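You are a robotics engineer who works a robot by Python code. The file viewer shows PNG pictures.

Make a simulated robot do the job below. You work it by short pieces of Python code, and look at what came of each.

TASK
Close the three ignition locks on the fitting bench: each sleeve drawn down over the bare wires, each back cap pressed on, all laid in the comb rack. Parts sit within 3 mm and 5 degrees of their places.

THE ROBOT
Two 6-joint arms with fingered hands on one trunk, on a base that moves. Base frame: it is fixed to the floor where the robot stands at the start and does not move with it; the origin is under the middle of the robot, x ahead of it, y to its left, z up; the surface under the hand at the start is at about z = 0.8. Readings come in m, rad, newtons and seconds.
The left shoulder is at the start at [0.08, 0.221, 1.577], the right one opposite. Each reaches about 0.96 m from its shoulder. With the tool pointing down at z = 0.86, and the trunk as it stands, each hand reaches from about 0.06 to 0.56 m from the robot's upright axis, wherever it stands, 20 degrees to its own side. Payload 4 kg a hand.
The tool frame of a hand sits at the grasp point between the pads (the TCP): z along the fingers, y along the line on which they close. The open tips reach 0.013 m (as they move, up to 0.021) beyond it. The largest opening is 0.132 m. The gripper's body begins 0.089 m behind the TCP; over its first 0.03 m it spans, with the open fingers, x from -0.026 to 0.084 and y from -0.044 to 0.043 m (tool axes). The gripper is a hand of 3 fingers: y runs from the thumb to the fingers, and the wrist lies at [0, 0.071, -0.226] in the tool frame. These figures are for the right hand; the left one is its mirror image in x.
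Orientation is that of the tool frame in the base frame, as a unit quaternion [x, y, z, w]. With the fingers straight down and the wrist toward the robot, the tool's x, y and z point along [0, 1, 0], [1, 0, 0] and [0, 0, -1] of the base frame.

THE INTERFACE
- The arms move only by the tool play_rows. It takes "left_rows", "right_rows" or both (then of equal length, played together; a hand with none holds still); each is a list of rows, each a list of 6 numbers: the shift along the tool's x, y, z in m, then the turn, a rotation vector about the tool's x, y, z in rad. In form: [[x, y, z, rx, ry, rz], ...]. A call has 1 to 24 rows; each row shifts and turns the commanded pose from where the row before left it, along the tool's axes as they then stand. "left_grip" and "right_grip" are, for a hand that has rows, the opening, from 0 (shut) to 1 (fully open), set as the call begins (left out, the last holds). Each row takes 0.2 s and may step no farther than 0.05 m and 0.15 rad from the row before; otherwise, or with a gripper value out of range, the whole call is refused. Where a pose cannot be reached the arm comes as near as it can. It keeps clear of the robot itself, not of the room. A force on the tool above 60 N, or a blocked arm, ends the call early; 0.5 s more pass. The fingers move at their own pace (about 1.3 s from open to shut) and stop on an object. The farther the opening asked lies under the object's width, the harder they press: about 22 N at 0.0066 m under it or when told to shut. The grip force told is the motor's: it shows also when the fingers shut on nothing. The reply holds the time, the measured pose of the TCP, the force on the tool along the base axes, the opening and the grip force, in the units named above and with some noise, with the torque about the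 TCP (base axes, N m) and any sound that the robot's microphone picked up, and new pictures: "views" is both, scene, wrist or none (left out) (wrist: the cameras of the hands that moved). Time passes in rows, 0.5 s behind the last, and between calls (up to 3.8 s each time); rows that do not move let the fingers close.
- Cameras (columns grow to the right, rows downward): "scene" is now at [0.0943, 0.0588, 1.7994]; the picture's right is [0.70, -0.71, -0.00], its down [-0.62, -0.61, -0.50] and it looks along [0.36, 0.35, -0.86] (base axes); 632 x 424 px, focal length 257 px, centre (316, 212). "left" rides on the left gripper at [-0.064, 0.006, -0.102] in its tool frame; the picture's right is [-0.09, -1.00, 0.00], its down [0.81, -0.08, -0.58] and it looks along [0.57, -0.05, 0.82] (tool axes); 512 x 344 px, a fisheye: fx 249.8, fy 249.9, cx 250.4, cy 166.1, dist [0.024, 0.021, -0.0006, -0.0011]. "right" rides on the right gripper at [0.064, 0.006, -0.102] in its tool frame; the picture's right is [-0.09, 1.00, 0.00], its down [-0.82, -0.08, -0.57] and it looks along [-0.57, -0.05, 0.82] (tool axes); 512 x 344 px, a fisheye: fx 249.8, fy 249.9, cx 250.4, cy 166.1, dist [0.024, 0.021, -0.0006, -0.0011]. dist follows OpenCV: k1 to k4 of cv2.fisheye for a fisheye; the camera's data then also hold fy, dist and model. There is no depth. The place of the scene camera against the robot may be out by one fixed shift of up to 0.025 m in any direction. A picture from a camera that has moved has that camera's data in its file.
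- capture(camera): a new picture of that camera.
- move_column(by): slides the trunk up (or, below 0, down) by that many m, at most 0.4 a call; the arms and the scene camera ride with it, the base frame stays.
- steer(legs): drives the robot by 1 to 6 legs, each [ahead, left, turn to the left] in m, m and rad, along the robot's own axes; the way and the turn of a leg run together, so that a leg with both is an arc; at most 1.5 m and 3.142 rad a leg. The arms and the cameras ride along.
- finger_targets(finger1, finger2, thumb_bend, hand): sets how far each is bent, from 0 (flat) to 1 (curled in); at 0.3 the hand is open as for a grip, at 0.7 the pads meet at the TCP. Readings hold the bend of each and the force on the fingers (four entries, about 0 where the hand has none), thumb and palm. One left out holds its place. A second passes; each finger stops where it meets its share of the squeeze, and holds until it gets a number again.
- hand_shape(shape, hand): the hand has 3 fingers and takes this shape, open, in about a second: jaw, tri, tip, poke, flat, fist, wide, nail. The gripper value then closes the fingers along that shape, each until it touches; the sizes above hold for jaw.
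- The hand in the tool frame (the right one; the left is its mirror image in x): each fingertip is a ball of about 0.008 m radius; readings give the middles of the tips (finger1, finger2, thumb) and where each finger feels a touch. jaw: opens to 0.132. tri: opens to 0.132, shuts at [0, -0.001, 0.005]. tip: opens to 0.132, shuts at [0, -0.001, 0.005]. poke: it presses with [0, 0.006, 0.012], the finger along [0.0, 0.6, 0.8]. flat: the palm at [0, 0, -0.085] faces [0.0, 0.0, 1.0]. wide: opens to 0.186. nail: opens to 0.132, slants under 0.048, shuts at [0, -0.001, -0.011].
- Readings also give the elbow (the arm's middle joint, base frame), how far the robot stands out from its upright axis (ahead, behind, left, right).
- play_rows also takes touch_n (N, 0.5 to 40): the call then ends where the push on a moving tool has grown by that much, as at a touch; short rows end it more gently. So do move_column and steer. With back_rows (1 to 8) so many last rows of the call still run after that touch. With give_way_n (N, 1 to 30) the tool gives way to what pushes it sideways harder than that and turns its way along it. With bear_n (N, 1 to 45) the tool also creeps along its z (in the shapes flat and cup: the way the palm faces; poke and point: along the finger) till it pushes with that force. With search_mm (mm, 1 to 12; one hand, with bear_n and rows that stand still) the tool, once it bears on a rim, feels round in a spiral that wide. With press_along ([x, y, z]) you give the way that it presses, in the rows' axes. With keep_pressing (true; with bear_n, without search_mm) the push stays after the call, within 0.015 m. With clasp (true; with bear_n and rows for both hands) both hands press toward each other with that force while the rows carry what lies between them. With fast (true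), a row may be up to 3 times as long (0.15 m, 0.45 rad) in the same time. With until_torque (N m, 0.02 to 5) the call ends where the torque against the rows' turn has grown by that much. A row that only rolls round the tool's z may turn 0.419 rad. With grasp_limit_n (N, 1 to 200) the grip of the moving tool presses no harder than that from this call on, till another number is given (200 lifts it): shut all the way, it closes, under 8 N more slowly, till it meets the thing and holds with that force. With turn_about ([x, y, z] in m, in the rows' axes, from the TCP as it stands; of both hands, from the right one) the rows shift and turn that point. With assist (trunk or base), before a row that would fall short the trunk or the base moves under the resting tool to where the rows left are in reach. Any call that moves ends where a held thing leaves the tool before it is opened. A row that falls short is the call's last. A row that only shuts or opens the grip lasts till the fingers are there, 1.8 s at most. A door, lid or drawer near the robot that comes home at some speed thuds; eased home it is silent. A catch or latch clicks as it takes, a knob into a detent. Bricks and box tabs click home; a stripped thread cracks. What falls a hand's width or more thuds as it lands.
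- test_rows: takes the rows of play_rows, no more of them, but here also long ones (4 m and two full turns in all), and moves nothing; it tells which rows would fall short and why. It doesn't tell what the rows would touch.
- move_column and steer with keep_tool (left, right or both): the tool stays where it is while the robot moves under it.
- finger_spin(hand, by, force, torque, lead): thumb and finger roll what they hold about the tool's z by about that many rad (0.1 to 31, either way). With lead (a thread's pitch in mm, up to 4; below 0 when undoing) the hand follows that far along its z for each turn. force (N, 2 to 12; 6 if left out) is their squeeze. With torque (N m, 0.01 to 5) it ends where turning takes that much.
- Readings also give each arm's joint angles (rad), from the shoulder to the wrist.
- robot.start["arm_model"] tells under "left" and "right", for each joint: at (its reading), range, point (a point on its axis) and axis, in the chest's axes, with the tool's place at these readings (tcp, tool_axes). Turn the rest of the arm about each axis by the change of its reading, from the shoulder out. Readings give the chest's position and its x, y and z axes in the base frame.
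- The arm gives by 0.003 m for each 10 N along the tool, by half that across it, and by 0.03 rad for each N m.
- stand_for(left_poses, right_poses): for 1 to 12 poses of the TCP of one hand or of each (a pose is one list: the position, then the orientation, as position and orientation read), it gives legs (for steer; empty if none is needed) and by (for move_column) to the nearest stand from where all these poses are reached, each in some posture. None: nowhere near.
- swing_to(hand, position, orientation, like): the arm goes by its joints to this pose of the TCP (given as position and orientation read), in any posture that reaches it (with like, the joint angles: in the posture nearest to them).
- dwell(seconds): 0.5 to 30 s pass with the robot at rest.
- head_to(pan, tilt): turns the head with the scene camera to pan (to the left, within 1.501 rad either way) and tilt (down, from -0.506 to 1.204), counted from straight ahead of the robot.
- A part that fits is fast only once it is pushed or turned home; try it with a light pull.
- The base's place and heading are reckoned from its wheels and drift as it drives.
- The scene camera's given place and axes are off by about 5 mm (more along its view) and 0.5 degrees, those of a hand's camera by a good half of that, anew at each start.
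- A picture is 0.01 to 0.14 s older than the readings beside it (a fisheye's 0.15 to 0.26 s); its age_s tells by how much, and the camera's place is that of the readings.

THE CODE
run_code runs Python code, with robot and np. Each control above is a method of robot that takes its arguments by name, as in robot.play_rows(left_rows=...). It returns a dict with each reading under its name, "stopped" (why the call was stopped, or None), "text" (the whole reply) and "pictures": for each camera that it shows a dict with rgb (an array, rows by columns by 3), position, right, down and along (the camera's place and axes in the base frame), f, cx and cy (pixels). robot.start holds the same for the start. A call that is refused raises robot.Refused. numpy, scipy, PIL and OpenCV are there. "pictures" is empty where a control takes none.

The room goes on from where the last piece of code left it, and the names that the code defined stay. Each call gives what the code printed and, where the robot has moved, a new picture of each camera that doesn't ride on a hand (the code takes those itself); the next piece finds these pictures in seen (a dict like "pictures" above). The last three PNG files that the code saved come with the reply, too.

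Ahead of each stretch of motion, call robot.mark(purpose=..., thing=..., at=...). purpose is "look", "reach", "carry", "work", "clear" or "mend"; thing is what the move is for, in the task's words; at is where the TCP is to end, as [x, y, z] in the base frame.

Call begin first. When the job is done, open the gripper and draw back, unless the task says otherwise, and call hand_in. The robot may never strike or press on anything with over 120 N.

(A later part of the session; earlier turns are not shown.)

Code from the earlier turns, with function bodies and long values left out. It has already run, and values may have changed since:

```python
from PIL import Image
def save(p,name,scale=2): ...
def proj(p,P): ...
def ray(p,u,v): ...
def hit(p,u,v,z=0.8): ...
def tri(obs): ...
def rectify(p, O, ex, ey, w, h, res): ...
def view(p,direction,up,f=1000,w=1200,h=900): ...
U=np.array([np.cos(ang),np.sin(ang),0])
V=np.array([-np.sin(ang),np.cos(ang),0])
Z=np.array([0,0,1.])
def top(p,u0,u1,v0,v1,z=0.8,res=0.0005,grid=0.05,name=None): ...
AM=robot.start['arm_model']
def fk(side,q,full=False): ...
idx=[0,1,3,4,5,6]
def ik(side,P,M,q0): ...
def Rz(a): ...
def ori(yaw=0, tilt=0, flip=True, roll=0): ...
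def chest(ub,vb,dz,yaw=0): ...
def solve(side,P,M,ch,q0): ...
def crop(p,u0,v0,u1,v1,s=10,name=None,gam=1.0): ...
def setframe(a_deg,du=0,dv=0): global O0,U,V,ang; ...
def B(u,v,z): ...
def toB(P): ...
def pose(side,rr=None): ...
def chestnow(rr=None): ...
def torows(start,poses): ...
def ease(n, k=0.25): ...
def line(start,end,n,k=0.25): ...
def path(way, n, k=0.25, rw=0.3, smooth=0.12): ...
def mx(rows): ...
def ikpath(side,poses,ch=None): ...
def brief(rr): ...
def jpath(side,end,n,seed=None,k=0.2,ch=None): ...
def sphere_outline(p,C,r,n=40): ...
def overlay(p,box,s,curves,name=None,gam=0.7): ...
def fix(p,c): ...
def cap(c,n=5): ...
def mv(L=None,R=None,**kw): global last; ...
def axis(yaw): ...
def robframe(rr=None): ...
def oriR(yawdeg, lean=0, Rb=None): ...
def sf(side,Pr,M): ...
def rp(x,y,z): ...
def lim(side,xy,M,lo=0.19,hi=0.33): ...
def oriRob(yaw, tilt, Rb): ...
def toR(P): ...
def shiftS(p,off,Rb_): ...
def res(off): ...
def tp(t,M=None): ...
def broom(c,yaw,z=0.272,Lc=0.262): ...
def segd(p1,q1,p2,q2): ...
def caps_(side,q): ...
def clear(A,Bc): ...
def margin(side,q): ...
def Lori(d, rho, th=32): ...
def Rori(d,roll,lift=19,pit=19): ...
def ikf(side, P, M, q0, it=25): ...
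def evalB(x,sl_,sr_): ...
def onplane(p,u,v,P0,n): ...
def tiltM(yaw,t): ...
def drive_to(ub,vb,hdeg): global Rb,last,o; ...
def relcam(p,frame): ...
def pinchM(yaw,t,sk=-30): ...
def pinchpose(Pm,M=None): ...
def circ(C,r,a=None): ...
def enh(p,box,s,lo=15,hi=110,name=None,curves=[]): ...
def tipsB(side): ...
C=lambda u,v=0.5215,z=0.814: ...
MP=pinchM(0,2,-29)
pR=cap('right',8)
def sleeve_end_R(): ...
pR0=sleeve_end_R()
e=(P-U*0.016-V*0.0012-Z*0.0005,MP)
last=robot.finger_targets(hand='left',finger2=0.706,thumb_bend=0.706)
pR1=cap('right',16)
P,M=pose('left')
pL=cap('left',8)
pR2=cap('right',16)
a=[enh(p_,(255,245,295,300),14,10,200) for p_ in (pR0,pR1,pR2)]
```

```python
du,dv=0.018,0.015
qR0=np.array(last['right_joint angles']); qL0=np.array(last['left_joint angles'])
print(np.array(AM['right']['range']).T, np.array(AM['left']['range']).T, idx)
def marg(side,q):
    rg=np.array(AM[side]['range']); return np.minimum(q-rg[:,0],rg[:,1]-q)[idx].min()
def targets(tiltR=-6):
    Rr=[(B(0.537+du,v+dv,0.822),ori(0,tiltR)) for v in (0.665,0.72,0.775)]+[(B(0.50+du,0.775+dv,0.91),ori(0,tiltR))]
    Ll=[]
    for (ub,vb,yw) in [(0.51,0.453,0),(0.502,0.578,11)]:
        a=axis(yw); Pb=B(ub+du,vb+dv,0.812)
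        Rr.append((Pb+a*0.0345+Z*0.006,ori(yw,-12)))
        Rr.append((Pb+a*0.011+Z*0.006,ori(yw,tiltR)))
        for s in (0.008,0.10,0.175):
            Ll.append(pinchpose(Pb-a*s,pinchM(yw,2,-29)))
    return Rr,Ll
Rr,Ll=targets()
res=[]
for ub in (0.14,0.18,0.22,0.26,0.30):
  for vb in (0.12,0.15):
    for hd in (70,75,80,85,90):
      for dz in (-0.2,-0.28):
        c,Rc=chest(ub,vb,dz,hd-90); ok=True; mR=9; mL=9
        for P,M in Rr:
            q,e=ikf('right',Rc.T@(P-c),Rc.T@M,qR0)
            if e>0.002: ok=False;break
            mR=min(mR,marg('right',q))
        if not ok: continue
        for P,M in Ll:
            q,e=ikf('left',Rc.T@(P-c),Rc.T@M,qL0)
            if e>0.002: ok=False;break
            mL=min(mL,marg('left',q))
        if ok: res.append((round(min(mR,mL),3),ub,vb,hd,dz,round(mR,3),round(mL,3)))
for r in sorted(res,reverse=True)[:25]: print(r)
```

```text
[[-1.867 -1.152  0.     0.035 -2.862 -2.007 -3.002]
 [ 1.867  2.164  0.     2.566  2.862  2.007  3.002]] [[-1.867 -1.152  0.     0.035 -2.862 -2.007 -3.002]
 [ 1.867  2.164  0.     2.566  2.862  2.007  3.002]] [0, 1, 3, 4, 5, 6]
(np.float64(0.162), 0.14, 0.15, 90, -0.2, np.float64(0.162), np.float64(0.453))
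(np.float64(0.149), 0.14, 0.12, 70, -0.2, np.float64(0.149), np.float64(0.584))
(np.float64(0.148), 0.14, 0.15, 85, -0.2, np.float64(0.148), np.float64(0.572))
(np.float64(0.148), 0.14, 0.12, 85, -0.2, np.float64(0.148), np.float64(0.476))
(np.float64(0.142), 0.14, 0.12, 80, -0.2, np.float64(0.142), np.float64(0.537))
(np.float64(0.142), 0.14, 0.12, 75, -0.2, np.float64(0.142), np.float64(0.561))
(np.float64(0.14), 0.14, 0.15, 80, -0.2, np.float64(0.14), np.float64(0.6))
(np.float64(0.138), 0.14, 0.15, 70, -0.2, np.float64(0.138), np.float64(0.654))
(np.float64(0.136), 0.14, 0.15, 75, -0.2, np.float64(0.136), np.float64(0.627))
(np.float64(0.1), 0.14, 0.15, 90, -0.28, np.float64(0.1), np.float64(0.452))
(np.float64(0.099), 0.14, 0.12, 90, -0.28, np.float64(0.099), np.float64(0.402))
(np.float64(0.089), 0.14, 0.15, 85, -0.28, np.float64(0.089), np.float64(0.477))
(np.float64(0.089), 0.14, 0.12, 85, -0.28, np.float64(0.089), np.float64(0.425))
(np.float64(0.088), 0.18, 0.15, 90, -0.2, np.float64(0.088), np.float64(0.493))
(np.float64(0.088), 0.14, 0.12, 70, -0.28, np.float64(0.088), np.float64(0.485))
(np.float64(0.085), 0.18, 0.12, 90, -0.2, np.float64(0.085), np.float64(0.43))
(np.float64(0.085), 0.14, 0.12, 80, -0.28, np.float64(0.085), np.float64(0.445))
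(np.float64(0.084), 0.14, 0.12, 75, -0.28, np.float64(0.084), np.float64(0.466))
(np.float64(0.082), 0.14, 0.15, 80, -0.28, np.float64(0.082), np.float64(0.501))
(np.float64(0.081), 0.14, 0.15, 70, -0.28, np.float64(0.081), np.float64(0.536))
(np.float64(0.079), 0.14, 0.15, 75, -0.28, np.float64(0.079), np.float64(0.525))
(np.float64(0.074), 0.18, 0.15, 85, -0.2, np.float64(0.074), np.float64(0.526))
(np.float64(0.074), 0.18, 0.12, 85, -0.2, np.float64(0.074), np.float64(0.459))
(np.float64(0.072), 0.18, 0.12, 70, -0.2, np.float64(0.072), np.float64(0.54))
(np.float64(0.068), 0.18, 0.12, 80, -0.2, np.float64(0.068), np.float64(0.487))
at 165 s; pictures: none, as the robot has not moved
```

```python
for ub,vb,hd,dz in [(0.06,0.14,80,-0.2),(0.10,0.14,80,-0.2),(0.14,0.14,80,-0.2),(0.10,0.14,80.6,-0.25),(0.12,0.14,80.6,-0.2)]:
    c,Rc=chest(ub,vb,dz,hd-90); print(ub,vb,hd,dz)
    for P,M in Rr:
        q,e=ikf('right',Rc.T@(P-c),Rc.T@M,qR0); print('  R',np.round(toB(P),3),np.round(q[idx],2),round(e,4))
    for P,M in Ll[0::2]+Ll[3::2]:
        q,e=ikf('left',Rc.T@(P-c),Rc.T@M,qL0); print('  L',np.round(toB(P),3),np.round(q[idx],2),round(e,4))
o,Rb=robframe(); print(toB(o), last['stands out'], last['chest position'])
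```

```text
0.06 0.14 80 -0.2
  R [0.555 0.68  0.822] [ 0.41  0.37  1.32  0.48 -1.17  2.52] 0.0
  R [0.555 0.735 0.822] [ 0.36  0.52  1.08  0.47 -1.07  2.53] 0.0002
  R [0.555 0.79  0.822] [ 0.31  0.72  0.74  0.49 -0.92  2.5 ] 0.0001
  R [0.518 0.79  0.91 ] [ 0.26  0.63  1.15  0.38 -1.19  2.71] 0.0
  R [0.562 0.468 0.818] [ 0.8   0.01  1.77  0.67 -1.5   2.3 ] 0.0
  R [0.539 0.468 0.818] [ 0.72 -0.09  1.89  0.59 -1.41  2.31] 0.0
  R [0.554 0.6   0.818] [ 0.55  0.27  1.44  0.66 -1.42  2.29] 0.0
  R [0.531 0.595 0.818] [ 0.49  0.17  1.58  0.58 -1.36  2.32] 0.0
  L [0.514 0.47  0.817] [-1.15  0.88  0.41 -0.65 -0.86 -1.98] 0.0003
  L [0.347 0.47  0.817] [-1.07  0.25  1.48 -0.47 -1.19 -2.34] 0.0001
  L [0.416 0.575 0.817] [-0.95  0.61  0.93 -0.56 -1.05 -2.15] 0.0
  L [0.506 0.593 0.817] [-0.99  0.75  0.74 -0.51 -1.   -2.15] 0.0365
  L [0.342 0.561 0.817] [-0.92  0.36  1.32 -0.5  -1.16 -2.27] 0.0
0.1 0.14 80 -0.2
  R [0.555 0.68  0.822] [ 0.35  0.31  1.41  0.44 -1.16  2.6 ] 0.0
  R [0.555 0.735 0.822] [ 0.3   0.46  1.19  0.42 -1.07  2.62] 0.0001
  R [0.555 0.79  0.822] [ 0.25  0.64  0.89  0.43 -0.95  2.6 ] 0.0
  R [0.518 0.79  0.91 ] [ 0.2   0.58  1.24  0.33 -1.2   2.79] 0.0
  R [0.562 0.468 0.818] [ 0.73 -0.07  1.86  0.65 -1.47  2.35] 0.0
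  R [0.539 0.468 0.818] [ 0.64 -0.17  1.97  0.56 -1.37  2.37] 0.0002
  R [0.554 0.6   0.818] [ 0.49  0.2   1.54  0.64 -1.4   2.36] 0.0
  R [0.531 0.595 0.818] [ 0.42  0.11  1.66  0.55 -1.33  2.39] 0.0002
  L [0.514 0.47  0.817] [-1.14  0.65  0.86 -0.56 -1.02 -2.15] 0.0
  L [0.347 0.47  0.817] [-1.04  0.15  1.62 -0.45 -1.2  -2.38] 0.0002
  L [0.416 0.575 0.817] [-0.92  0.48  1.14 -0.52 -1.11 -2.23] 0.0001
  L [0.506 0.593 0.817] [-0.96  0.98  0.21 -0.71 -0.78 -1.89] 0.0007
  L [0.342 0.561 0.817] [-0.88  0.26  1.46 -0.47 -1.18 -2.33] 0.0
0.14 0.14 80 -0.2
  R [0.555 0.68  0.822] [ 0.27  0.26  1.48  0.39 -1.15  2.68] 0.0
  R [0.555 0.735 0.822] [ 0.23  0.4   1.27  0.38 -1.07  2.7 ] 0.0001
  R [0.555 0.79  0.822] [ 0.19  0.57  0.99  0.38 -0.96  2.69] 0.0
  R [0.518 0.79  0.91 ] [ 0.13  0.54  1.3   0.29 -1.21  2.86] 0.0
  R [0.562 0.468 0.818] [ 0.65 -0.16  1.94  0.63 -1.43  2.41] 0.0003
  R [0.539 0.468 0.818] [ 0.54 -0.24  2.03  0.52 -1.31  2.45] 0.0001
  R [0.554 0.6   0.818] [ 0.42  0.14  1.62  0.61 -1.37  2.43] 0.0
  R [0.531 0.595 0.818] [ 0.33  0.06  1.73  0.51 -1.3   2.47] 0.0001
  L [0.514 0.47  0.817] [-1.12  0.5   1.1  -0.52 -1.1  -2.22] 0.0
  L [0.347 0.47  0.817] [-1.    0.05  1.74 -0.43 -1.21 -2.42] 0.0
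  L [0.416 0.575 0.817] [-0.89  0.37  1.31 -0.49 -1.15 -2.3 ] 0.0
  L [0.506 0.593 0.817] [-0.94  0.68  0.8  -0.57 -1.   -2.14] 0.0
  L [0.342 0.561 0.817] [-0.84  0.17  1.59 -0.44 -1.19 -2.39] 0.0003
0.1 0.14 80.6 -0.25
  R [0.555 0.68  0.822] [ 0.36  0.32  1.54  0.42 -1.29  2.66] 0.0
  R [0.555 0.735 0.822] [ 0.31  0.46  1.33  0.4  -1.21  2.68] 0.0001
  R [0.555 0.79  0.822] [ 0.27  0.61  1.07  0.39 -1.1   2.68] 0.0
  R [0.518 0.79  0.91 ] [ 0.21  0.61  1.34  0.32 -1.32  2.83] 0.0
  R [0.562 0.468 0.818] [ 0.75 -0.05  1.99  0.65 -1.59  2.44] 0.0
  R [0.539 0.468 0.818] [ 0.66 -0.14  2.09  0.55 -1.5   2.45] 0.0
  R [0.554 0.6   0.818] [ 0.5   0.22  1.66  0.63 -1.52  2.44] 0.0
  R [0.531 0.595 0.818] [ 0.43  0.13  1.79  0.54 -1.46  2.46] 0.0003
  L [0.514 0.47  0.817] [-1.14  0.63  1.03 -0.52 -1.16 -2.24] 0.0
  L [0.347 0.47  0.817] [-1.05  0.17  1.73 -0.43 -1.33 -2.45] 0.0
  L [0.416 0.575 0.817] [-0.93  0.48  1.27 -0.49 -1.23 -2.31] 0.0001
  L [0.506 0.593 0.817] [-0.97  0.82  0.68 -0.57 -1.03 -2.13] 0.0002
  L [0.342 0.561 0.817] [-0.89  0.28  1.58 -0.45 -1.31 -2.4 ] 0.0001
0.12 0.14 80.6 -0.2
  R [0.555 0.68  0.822] [ 0.32  0.28  1.45  0.42 -1.16  2.64] 0.0
  R [0.555 0.735 0.822] [ 0.28  0.42  1.24  0.4  -1.08  2.66] 0.0001
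  R [0.555 0.79  0.822] [ 0.24  0.59  0.96  0.4  -0.96  2.65] 0.0
  R [0.518 0.79  0.91 ] [ 0.18  0.56  1.28  0.31 -1.21  2.82] 0.0
  R [0.562 0.468 0.818] [ 0.71 -0.12  1.91  0.64 -1.45  2.38] 0.0
  R [0.539 0.468 0.818] [ 0.61 -0.21  2.    0.54 -1.35  2.4 ] 0.0002
  R [0.554 0.6   0.818] [ 0.47  0.17  1.58  0.63 -1.39  2.39] 0.0
  R [0.531 0.595 0.818] [ 0.39  0.08  1.7   0.53 -1.32  2.42] 0.0001
  L [0.514 0.47  0.817] [-1.14  0.57  0.98 -0.54 -1.06 -2.19] 0.0
  L [0.347 0.47  0.817] [-1.03  0.1   1.67 -0.44 -1.21 -2.4 ] 0.0
  L [0.416 0.575 0.817] [-0.91  0.43  1.22 -0.5  -1.13 -2.27] 0.0
  L [0.506 0.593 0.817] [-0.96  0.79  0.6  -0.61 -0.93 -2.06] 0.0
  L [0.342 0.561 0.817] [-0.87  0.22  1.52 -0.46 -1.19 -2.36] 0.0001
[-0.223  0.126  0.   ] [0.513, 0.29, 0.319, 0.412] [-0.0894, 0.241, 1.378]
at 165 s; pictures: none, as the robot has not moved
```

```python
pR=cap('right',12); pL=cap('left',12)
print('cap rear top',np.round(toB(hit(pR,259.5,206.3,0.8155+0.012)),4),'rim',np.round(toB(hit(pR,258.5,202,0.8155+0.012)),4))
im=top(pR,0.08,0.26,0.47,0.60,0.804,0.0002,0.01,'a.png')
enh(pL,(230,160,330,250),10,8,90,'b.png',[proj(pL,circ(B(u,0.5235,0.8152),0.012)) for u in (0.1035,)])
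```

```text
cap rear top [0.106 0.523 0.828] rim [0.11  0.523 0.828]
at 165 s; pictures: a.png, b.png
```

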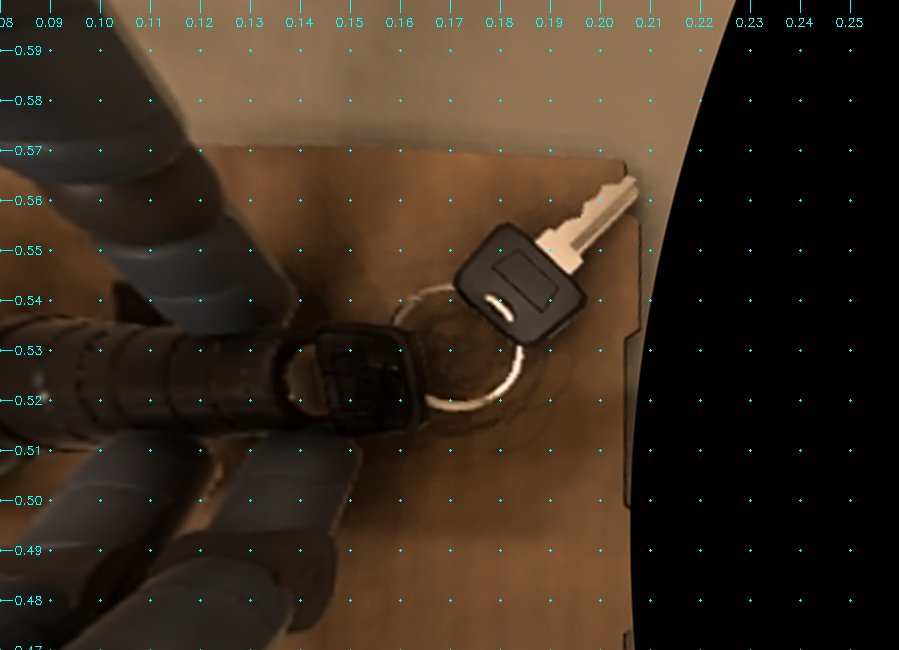

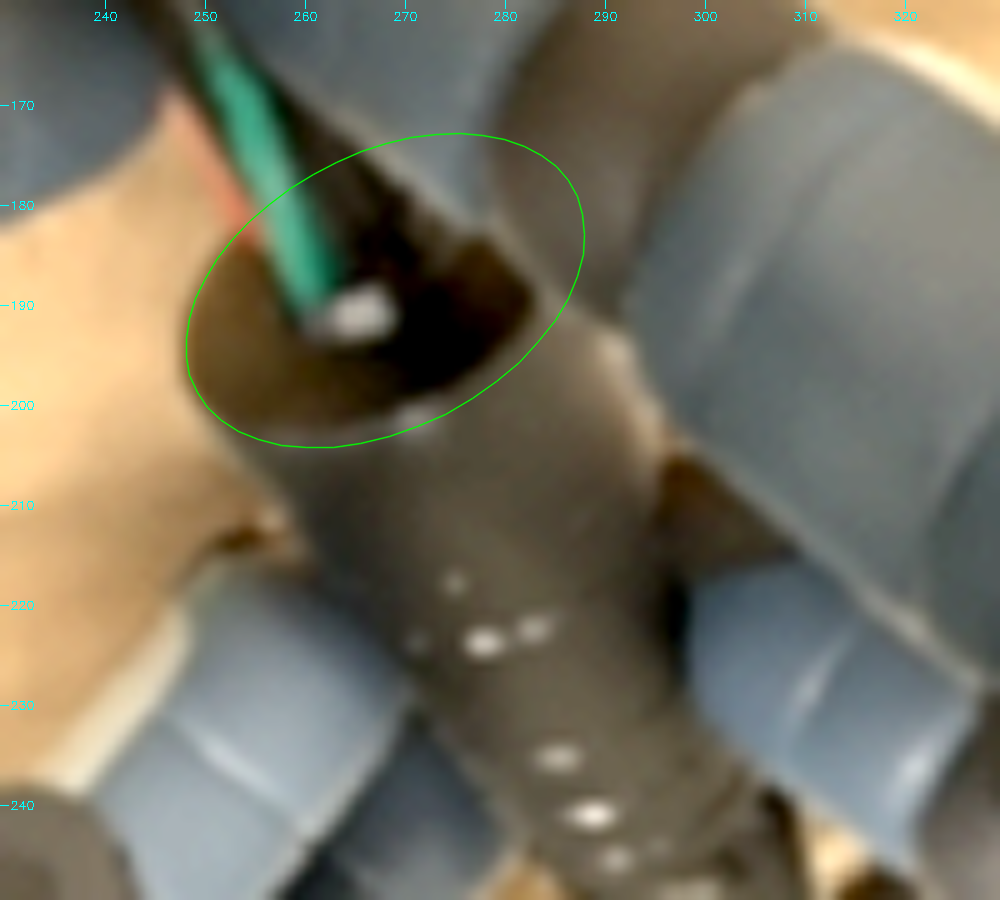

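```python
sL=pose('left'); sR=pose('right')
eL=(B(-0.05,0.445,0.94),MP)
Lp=[sL,sL]+path([sL,(sL[0]+Z*0.035-U*0.012,MP),(B(0.02,0.50,0.90),MP),eL],12)
r1=(sR[0]-Z*0.0015,sR[1])
Rp=line(sR,r1,4)+[r1]*10
print(mx(torows(sL,Lp)), robot.test_rows(left_rows=torows(sL,Lp))['text'][:200])
robot.mark(purpose='clear',thing='sleeve of the third ignition lock',at=[float(x) for x in eL[0]])
mv(L=Lp,R=Rp,left_grip=0.3)
pR=cap('right',12); pL=cap('left',12)
save(pL,'a.png'); save(pR,'b.png')
```

```text
(14, np.float64(0.0206), np.float64(0.002)) every row is in reach
left fingertips at the last pose, as now bent (base frame): [[0.16, 0.357, 0.94], [0.24, 0.362, 0.936], [0.252, 0.38, 0.939]]
stopped: None clock 167.8
left B [-0.0523, 0.447, 0.9405] F [-0.5 -0.7 -0.1] T [ 0.03 -0.02  0.02] gap 0.0398 grip 0.1 ff [0.0, 0.1, 0.0, 0.0, 0.0, 0.0] 
   q [-1.002, 0.052, 0.0, 2.117, -0.393, -1.559, -2.585] tips [[-0.0116, 0.0269, -0.0108], [0.0116, 0.0285, -0.0109], [-0.0002, -0.0289, -0.0122]]
right B [0.1394, 0.5242, 0.8208] F [-0.1  0.9  1.5] T [0.01 0.02 0.01] gap 0.0141 grip 22.2 ff [10.6, 11.6, 0.0, 0.1, 22.4, 0.1] 
   q [0.396, -0.124, 0.0, 1.925, 0.525, -1.285, 2.641] tips [[0.0123, 0.0168, 0.0047], [-0.0129, 0.0165, 0.0045], [0.0003, -0.0139, 0.0043]]
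right_touch : [[0.0108, 0.0105, 0.0051], [-0.0103, 0.0118, 0.0067], [0.0004, -0.0088, 0.0045]]
left joints allow a turn about the tool's z of : [0.349, -0.873]
right joints allow a turn about the tool's z of : [0.175, -1.222]
at 168 s; pictures: scene, a.png, b.png
```

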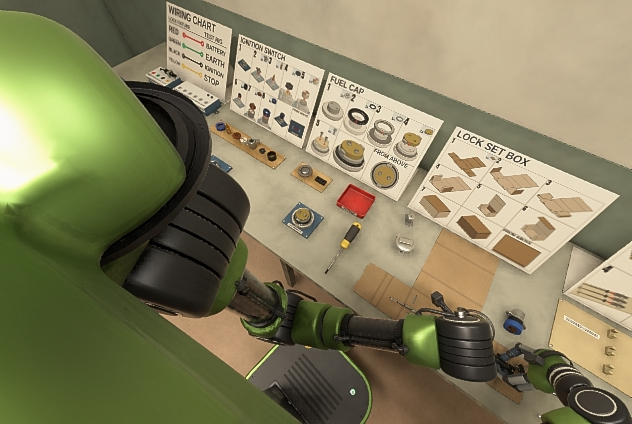

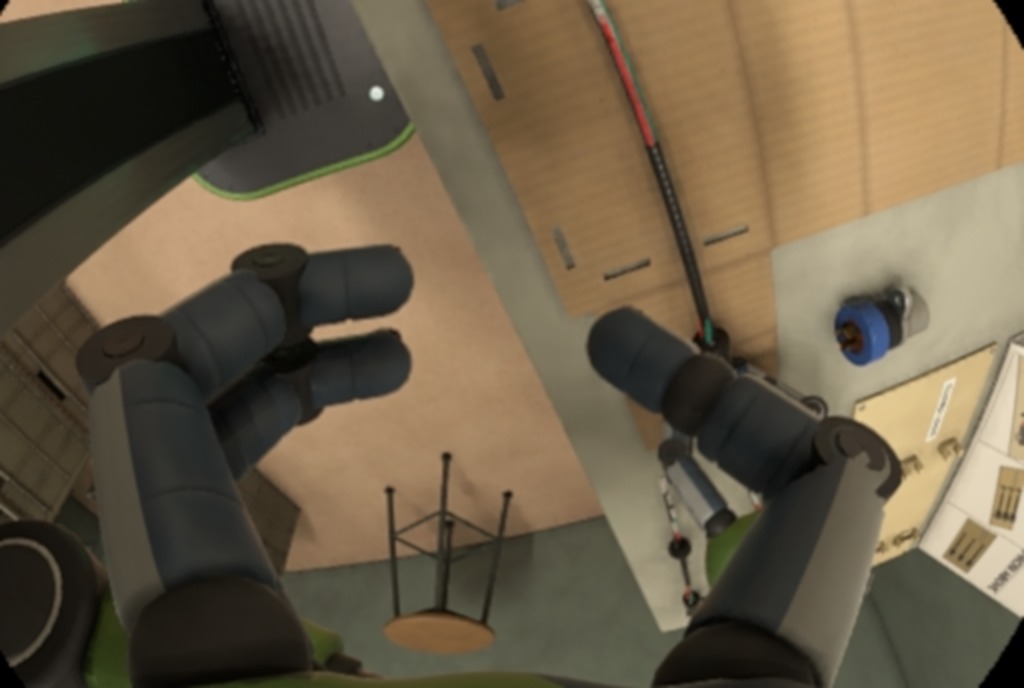

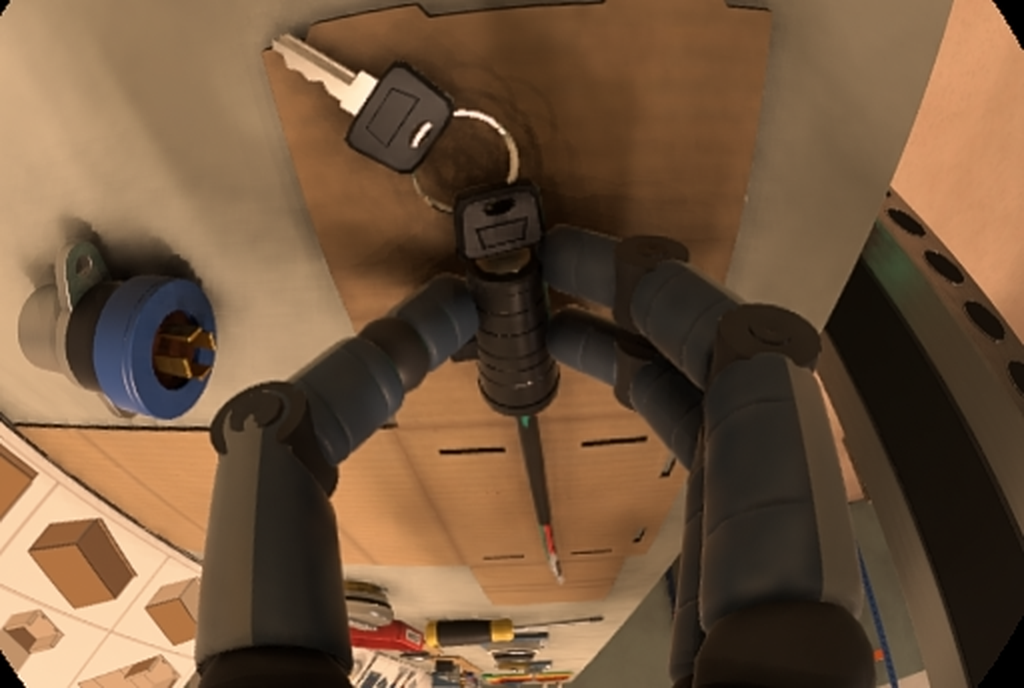

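```python
sR=pose('right')
eR=(B(0.1175,0.5240,0.8195),ori(0,-3))
Rp=[sR,sR]+line(sR,eR,5)
robot.mark(purpose='reach',thing='third ignition lock',at=[float(x) for x in eR[0]])
mv(R=Rp,right_grip=0.33)
pR=cap('right',12)
print(tipsB('right'))
enh(pR,(195,90,325,220),8,5,90,'a.png')
im=top(pR,0.08,0.19,0.49,0.56,0.8155,0.0001,0.01,None); Image.fromarray((255*np.clip(im/110.,0,1)**0.75).astype(np.uint8)).save('b.png')
```

```text
stopped: None clock 170.5
left B [-0.052, 0.4471, 0.9407] F [ 0.8  0.3 -0.2] T [-0.01  0.01 -0.01] gap 0.0398 grip 0.1 ff [0.0, 0.0, 0.0, 0.1, 0.1, 0.1] 
   q [-1.002, 0.054, 0.0, 2.115, -0.393, -1.56, -2.585] tips [[-0.0116, 0.0269, -0.0108], [0.0116, 0.0285, -0.0109], [-0.0002, -0.0289, -0.0122]]
right B [0.1175, 0.5248, 0.8198] F [-0.8  0.6  0. ] T [-0.02 -0.    0.01] gap 0.0435 grip 0.0 ff [0.0, 0.1, 0.0, 0.0, 0.0, 0.0] 
   q [0.236, -0.192, 0.0, 2.0, 0.318, -1.176, 2.731] tips [[0.0118, 0.03, 0.0046], [-0.0122, 0.0306, 0.0052], [-0.0001, -0.0303, 0.0042]]
right joints allow a turn about the tool's z of : [0.175, -1.396]
[[0.129 0.495 0.815]
 [0.105 0.494 0.815]
 [0.117 0.555 0.816]]
at 171 s; pictures: scene, a.png, b.png
```

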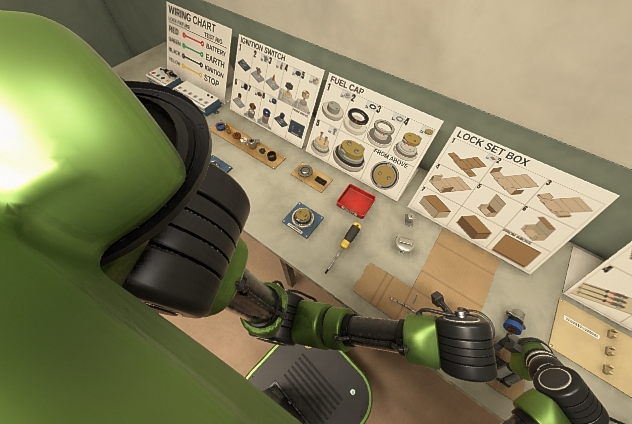

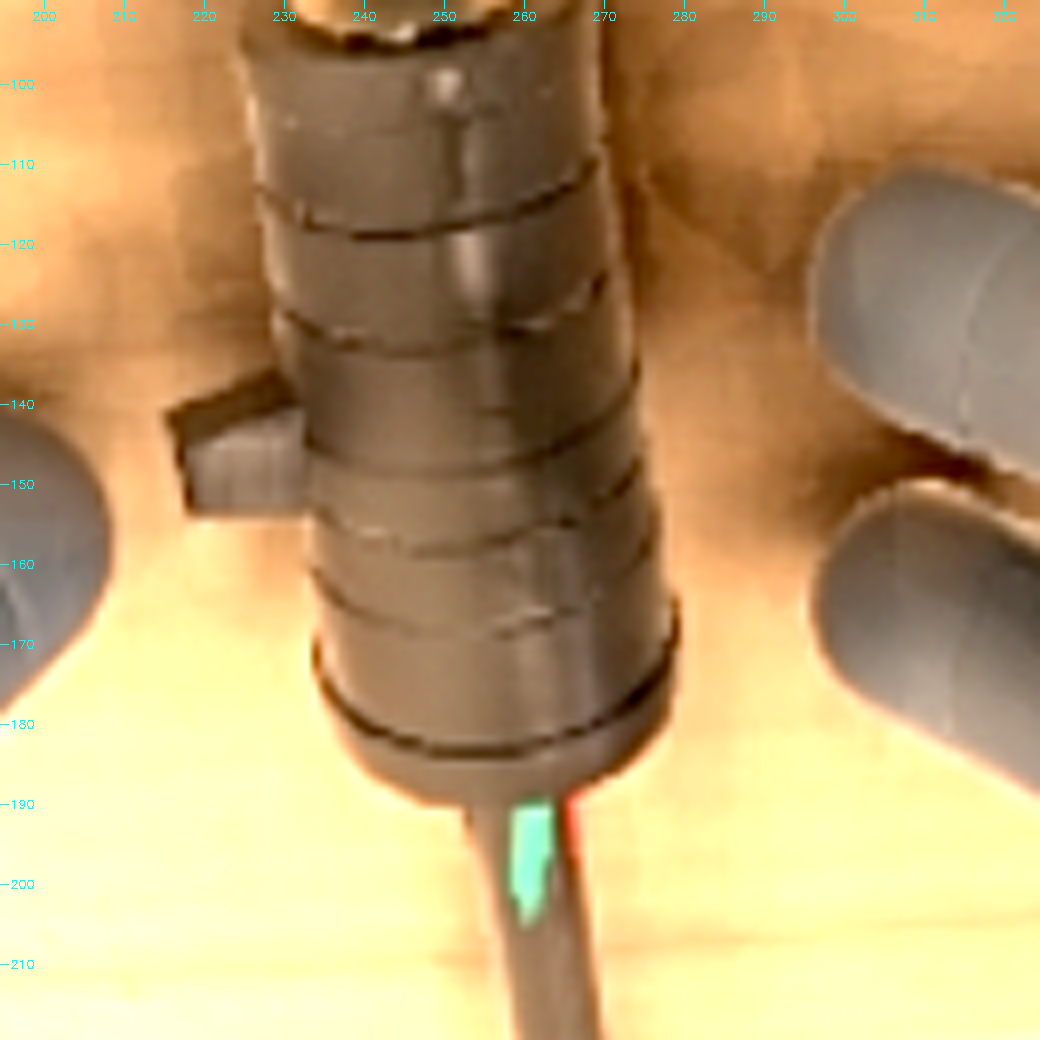

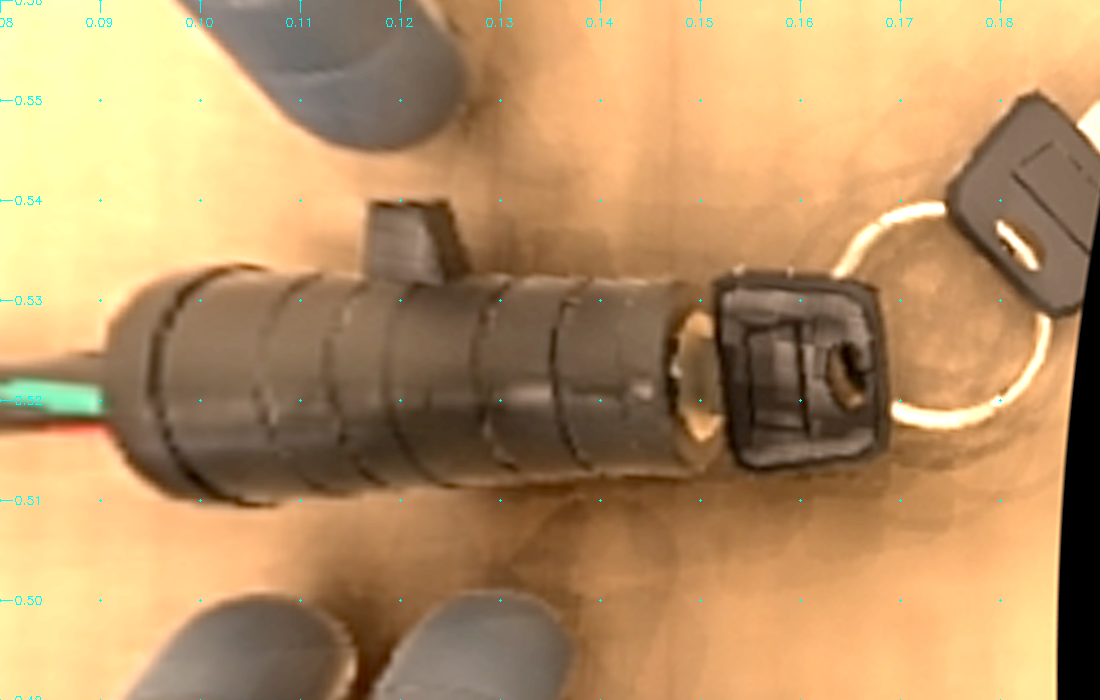

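```python
sR=pose('right')
eR=(B(0.1115,0.5215,0.8185),ori(12.4,0))
robot.mark(purpose='reach',thing='third ignition lock',at=[float(x) for x in eR[0]])
mv(R=line(sR,eR,4))
pR=cap('right',8)
print(tipsB('right'))
im=top(pR,0.08,0.19,0.49,0.56,0.8145,0.0001,0.01,None); Image.fromarray((255*np.clip(im/110.,0,1)**0.75).astype(np.uint8)).save('b.png')
```

```text
stopped: None clock 171.7
left B [-0.0521, 0.447, 0.9407] F [0.  1.1 0.4] T [-0.03 -0.03 -0.01] gap 0.0398 grip 0.0 ff [0.0, 0.0, 0.1, 0.0, 0.1, 0.0] 
   q [-1.002, 0.054, 0.0, 2.115, -0.393, -1.56, -2.585] tips [[-0.0116, 0.0269, -0.0108], [0.0116, 0.0285, -0.0109], [-0.0002, -0.0289, -0.0122]]
right B [0.1115, 0.5213, 0.8178] F [0.6 0.  0.6] T [-0.   -0.03  0.02] gap 0.0435 grip 0.0 ff [0.0, 0.0, 0.0, 0.0, 0.0, 0.1] 
   q [0.227, -0.199, 0.0, 2.002, 0.4, -1.225, 2.506] tips [[0.0118, 0.03, 0.0046], [-0.0122, 0.0306, 0.0052], [-0.0001, -0.0303, 0.0042]]
right joints allow a turn about the tool's z of : [0.349, -1.222]
[[0.129 0.494 0.813]
 [0.106 0.489 0.813]
 [0.105 0.551 0.814]]
at 172 s; pictures: scene, b.png
```

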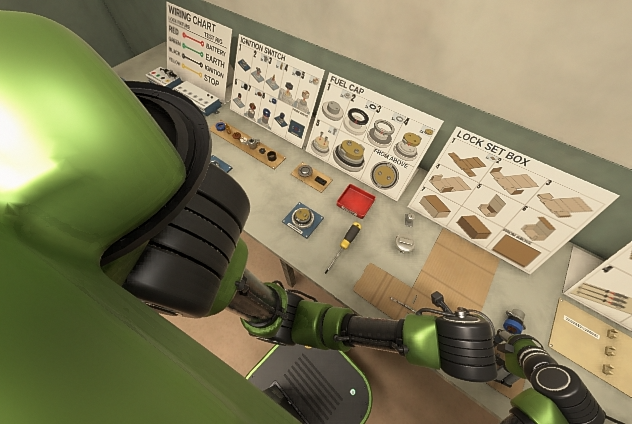

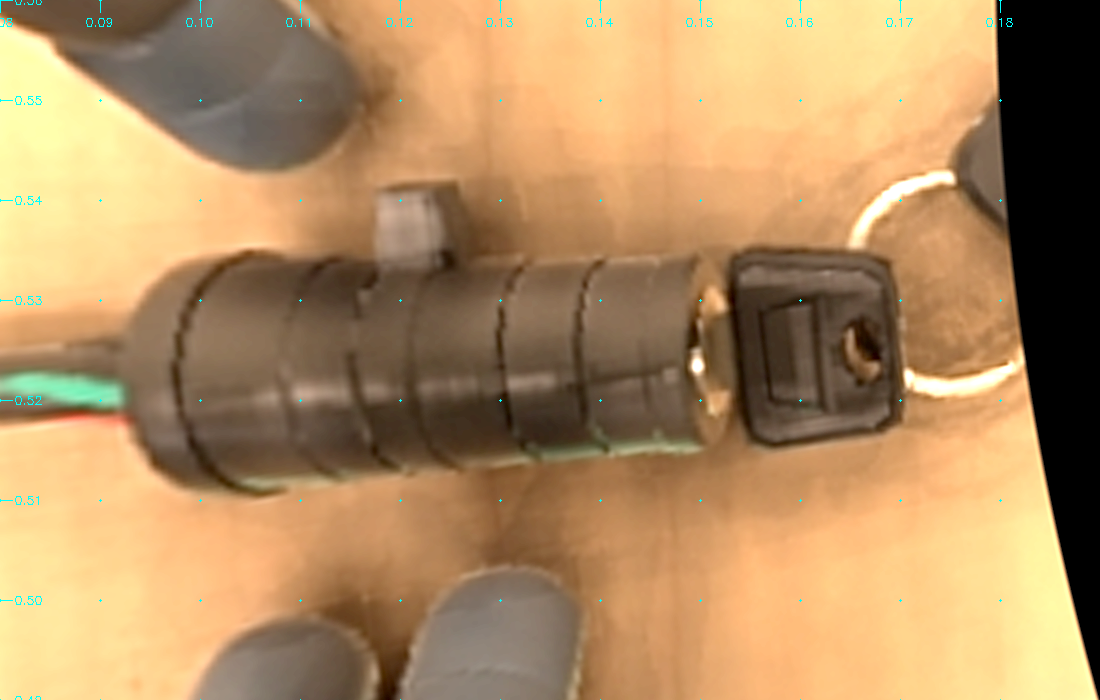

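```python
last=robot.finger_targets(hand='right',finger1=0.657,finger2=0.70,thumb_bend=0.69); brief(last); print(last['right_bend'])
pR=cap('right',8)
print(tipsB('right'))
im=top(pR,0.08,0.19,0.49,0.56,0.8145,0.0001,0.01,None); Image.fromarray((255*np.clip(im/110.,0,1)**0.75).astype(np.uint8)).save('b.png')
save(pR,'a.png')
```

```text
stopped: None clock 173.1
left B [-0.0523, 0.4471, 0.9406] F [-0.  -0.1  0.1] T [-0.03  0.   -0.02] gap 0.0398 grip 0.1 ff [0.0, 0.0, 0.1, 0.0, 0.0, 0.1] 
   q [-1.002, 0.054, 0.0, 2.115, -0.391, -1.56, -2.585] tips [[-0.0116, 0.0269, -0.0108], [0.0116, 0.0285, -0.0109], [-0.0002, -0.0289, -0.0122]]
right B [0.1103, 0.5215, 0.8213] F [0.6 0.7 5.9] T [-0.14  0.04 -0.02] gap 0.0216 grip 19.8 ff [8.2, 14.8, 0.1, 0.0, 15.9, 0.0] 
   q [0.227, -0.194, 0.0, 2.005, 0.4, -1.234, 2.512] tips [[0.0119, 0.021, 0.0068], [-0.0123, 0.0187, 0.0089], [0.0004, -0.014, 0.0055]]
left_mean force : [-0.04, -0.18, -0.06]
right_mean force : [0.31, 0.51, 4.4]
right_touch : [[0.0117, 0.0161, 0.0074], [-0.0102, 0.0166, 0.0128], [-0.0016, -0.0079, 0.0064]]
[0.61, 0.62, 0.69]
[[0.126 0.503 0.815]
 [0.102 0.501 0.812]
 [0.108 0.535 0.816]]
at 173 s; pictures: scene, b.png, a.png
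```

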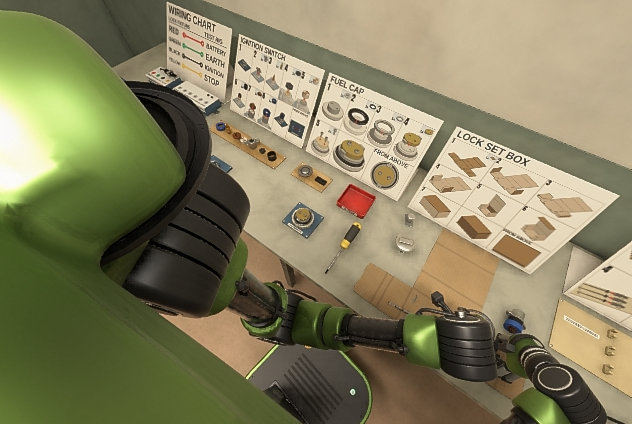

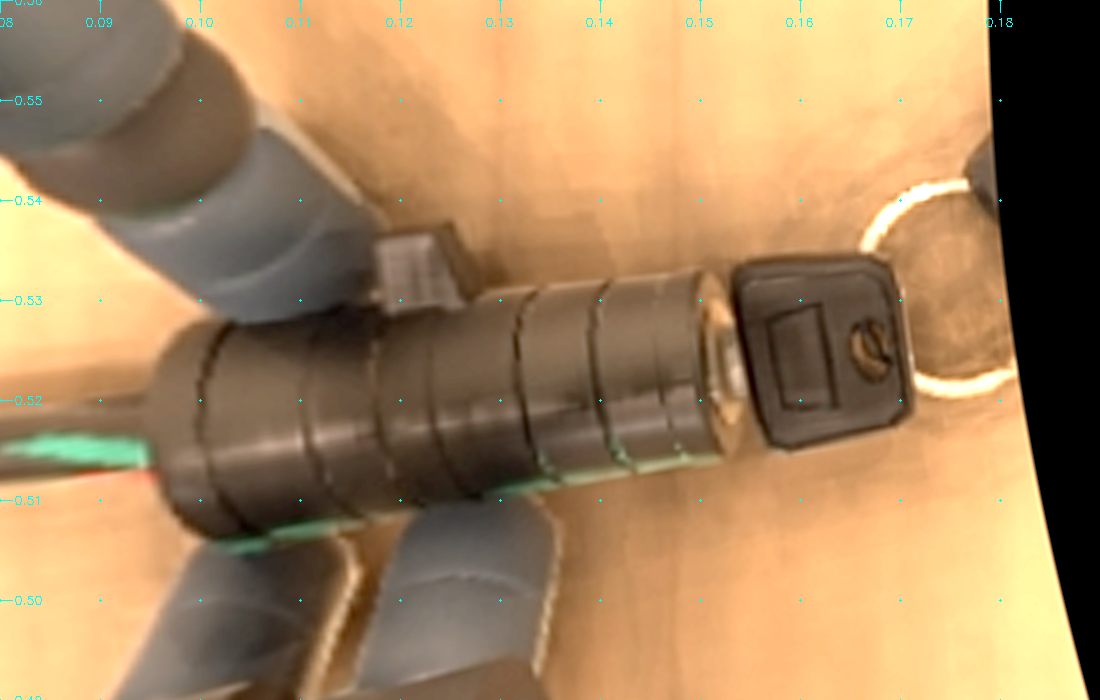

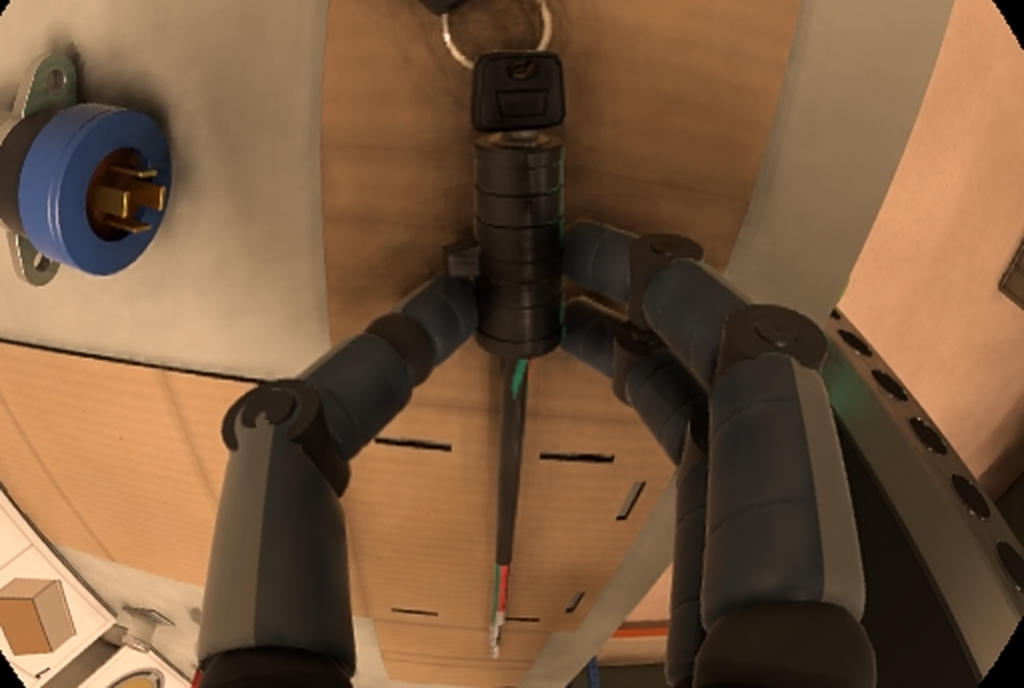

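```python
sR=pose('right')
robot.mark(purpose='carry',thing='third ignition lock',at=[float(x) for x in B(0.12,0.53,0.85)])
eR=(sR[0]+Z*0.03+U*0.004,ori(12.4,-4))
mv(R=line(sR,eR,5)); print(last['right_bend'])
pR=cap('right',8); pL=cap('left',8)
print(tipsB('right'))
save(pR,'a.png'); enh(pR,(195,10,325,200),6,5,110,'b.png'); save(pL,'c.png')
```

```text
stopped: None clock 174.7
left B [-0.052, 0.4471, 0.9407] F [ 0.6 -0.6  0.2] T [ 0.01  0.03 -0.01] gap 0.0398 grip 0.1 ff [0.0, 0.1, 0.0, 0.0, 0.1, 0.0] 
   q [-1.002, 0.054, 0.0, 2.117, -0.393, -1.56, -2.585] tips [[-0.0116, 0.0269, -0.0108], [0.0116, 0.0285, -0.0109], [-0.0002, -0.0289, -0.0122]]
right B [0.117, 0.5198, 0.8475] F [-0.6 -0.1 -0.2] T [ 0.01 -0.01  0.  ] gap 0.0215 grip 15.2 ff [8.6, 6.6, 0.0, 0.1, 15.1, 0.0] 
   q [0.283, -0.157, 0.0, 2.049, 0.464, -1.361, 2.527] tips [[0.0119, 0.021, 0.0068], [-0.0123, 0.0187, 0.0089], [0.0, -0.0136, 0.005]]
right_touch : [[0.0122, 0.0148, 0.0059], [-0.0108, 0.0144, 0.0092], [-0.0005, -0.0077, 0.0064]]
right joints allow a turn about the tool's z of : [0.349, -1.047]
[0.62, 0.62, 0.68]
[[0.133 0.502 0.84 ]
 [0.108 0.499 0.839]
 [0.114 0.533 0.843]]
at 175 s; pictures: scene, a.png, b.png, c.png
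```

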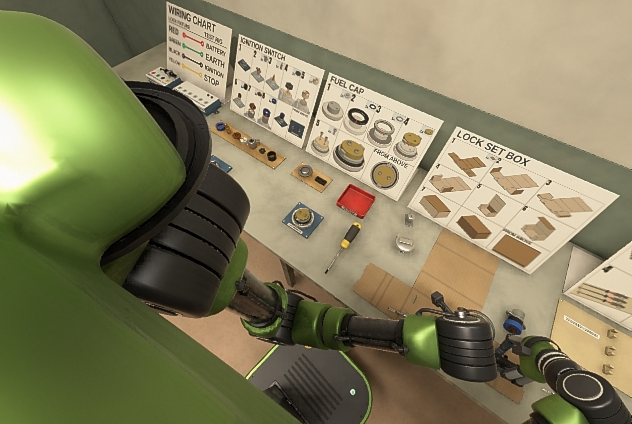

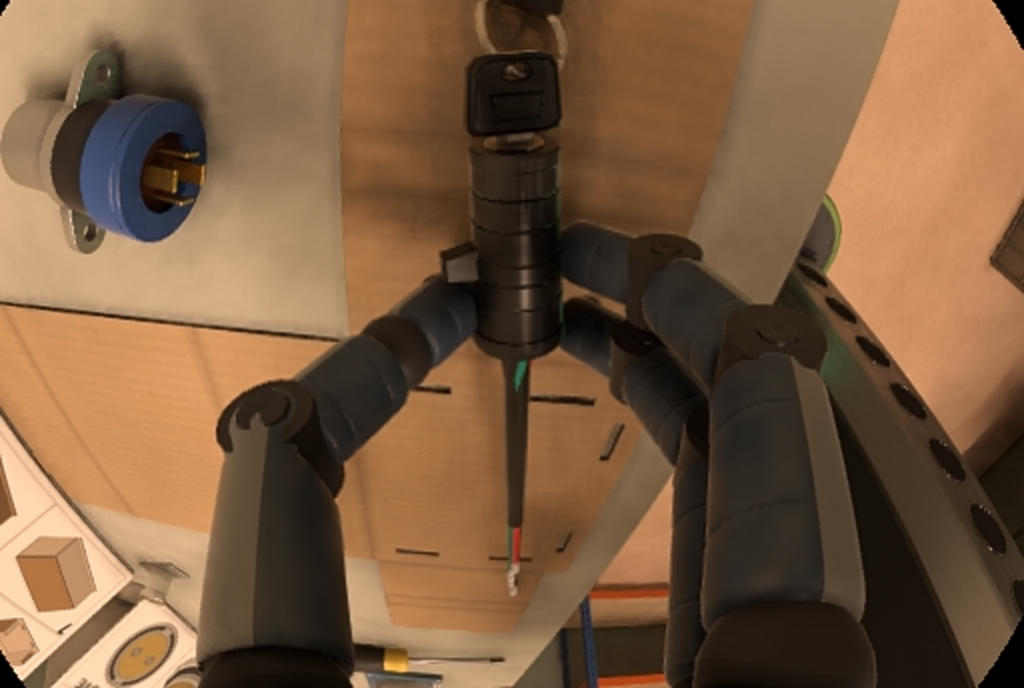

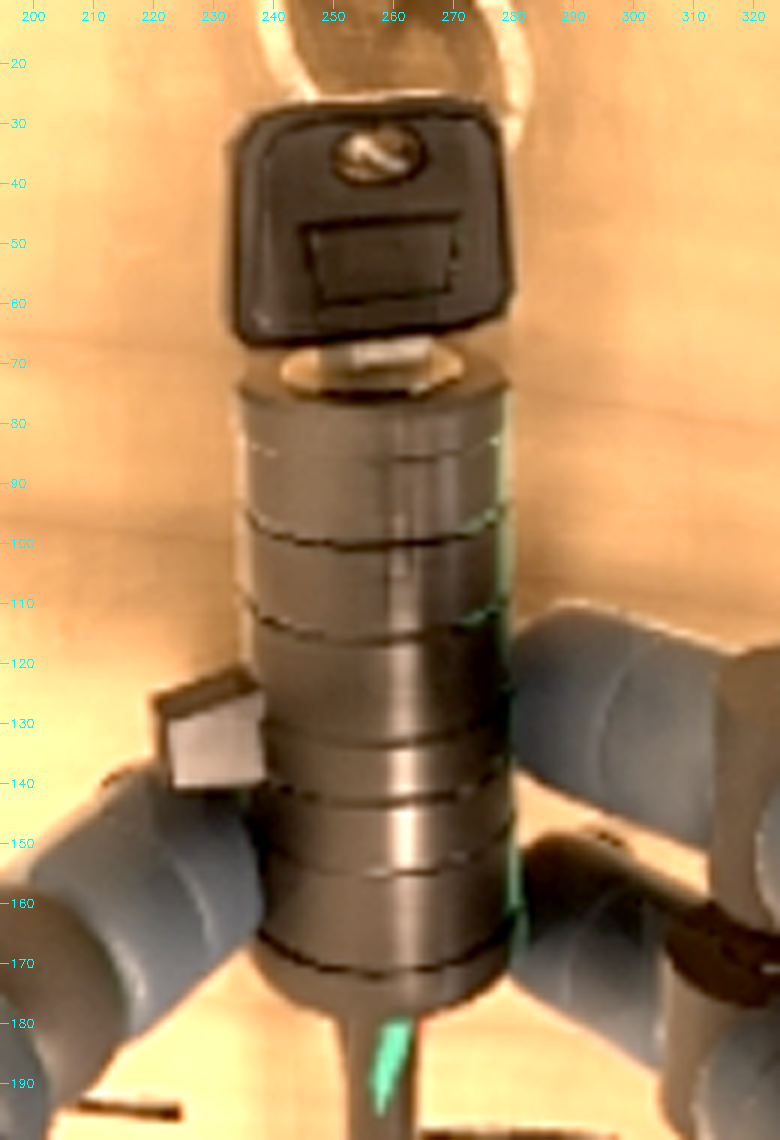

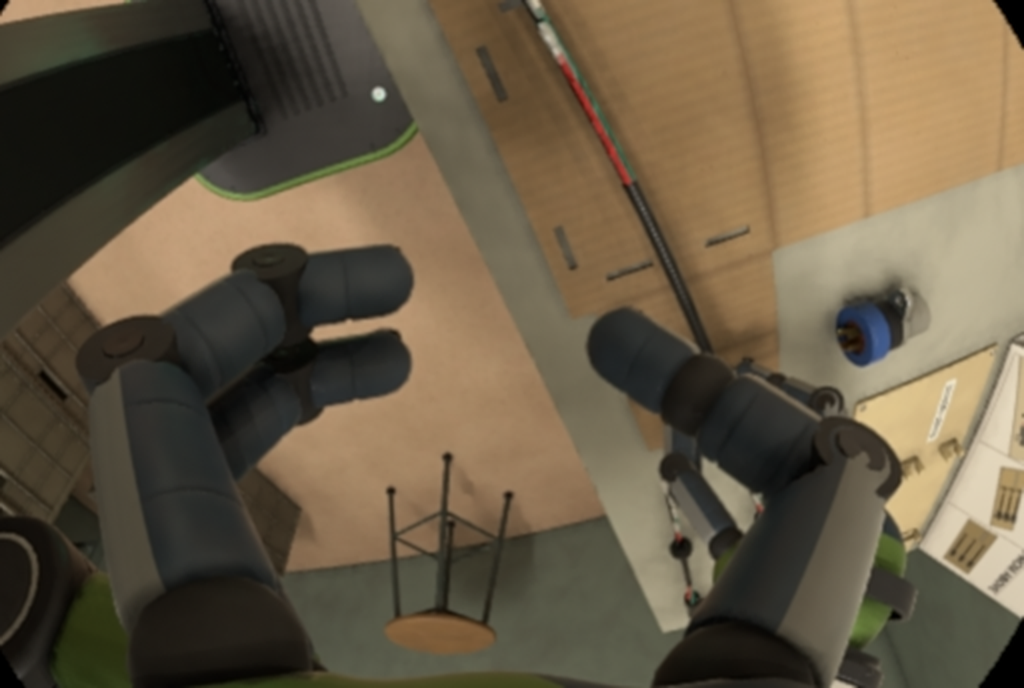

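```python
import json,glob
fs=sorted(glob.glob('pics/*_right.json'),key=lambda s:int(s.split('/')[1].split('_')[0]))
print(open(fs[-1]).read())
for f in fs[-45::4]:
    j=json.load(open(f)); print(f,np.round(toB(j['position']),4))
```

```text
{"position": [0.4809, 0.2905, 0.9444], "right": [-0.5355, -0.8445, 0.0062], "down": [-0.6537, 0.4191, 0.6301], "along": [-0.5347, 0.3334, -0.7765], "f": 249.8, "cx": 250.4, "cy": 166.1, "fy": 249.9, "dist": [0.024, 0.021, -0.0006, -0.0011], "model": "fisheye", "age_s": 0.21}
pics/1121_right.json [0.223 0.517 0.907]
pics/1125_right.json [0.223 0.517 0.907]
pics/1129_right.json [0.223 0.517 0.907]
pics/1147_right.json [0.186 0.516 0.919]
pics/1151_right.json [0.186 0.516 0.919]
pics/1155_right.json [0.186 0.516 0.919]
pics/1161_right.json [0.175 0.529 0.92 ]
pics/1165_right.json [0.175 0.529 0.92 ]
pics/1171_right.json [0.175 0.529 0.921]
pics/1175_right.json [0.175 0.529 0.921]
pics/1181_right.json [0.187 0.53  0.944]
pics/1185_right.json [0.187 0.53  0.944]
at 175 s; pictures: none, as the robot has not moved
```

```python
def load(ids,c='right'):
    L=[]
    for f in ids:
        j=json.load(open(f)); j={k:(np.array(v) if isinstance(v,list) else v) for k,v in j.items()}; j['rgb']=np.array(Image.open(f[:-5]+'.png').convert('RGB')); L.append(j)
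    p=dict(L[-1]); p['rgb']=np.mean([q['rgb'] for q in L],0).astype(np.uint8)
    for k in ['position','right','down','along']: p[k]=np.mean([q[k] for q in L],0)
    return fix(p,c)
num=lambda s:int(s.split('/')[1].split('_')[0])
pA_=load([f for f in fs if 1147<=num(f)<=1158]); pB_=load([f for f in fs if 1160<=num(f)<=1168 and abs(json.load(open(f))['position'][2]-0.9198)<0.001]); pH=cap('right',16)
a=enh(pB_,(205,15,305,190),7,5,110); b=enh(pH,(205,15,305,190),7,5,110)
Image.fromarray(np.hstack([a,b])).save('a.png')
enh(pA_,(205,30,305,200),7,5,110,'b.png')
```

```text
at 175 s; pictures: a.png, b.png
```

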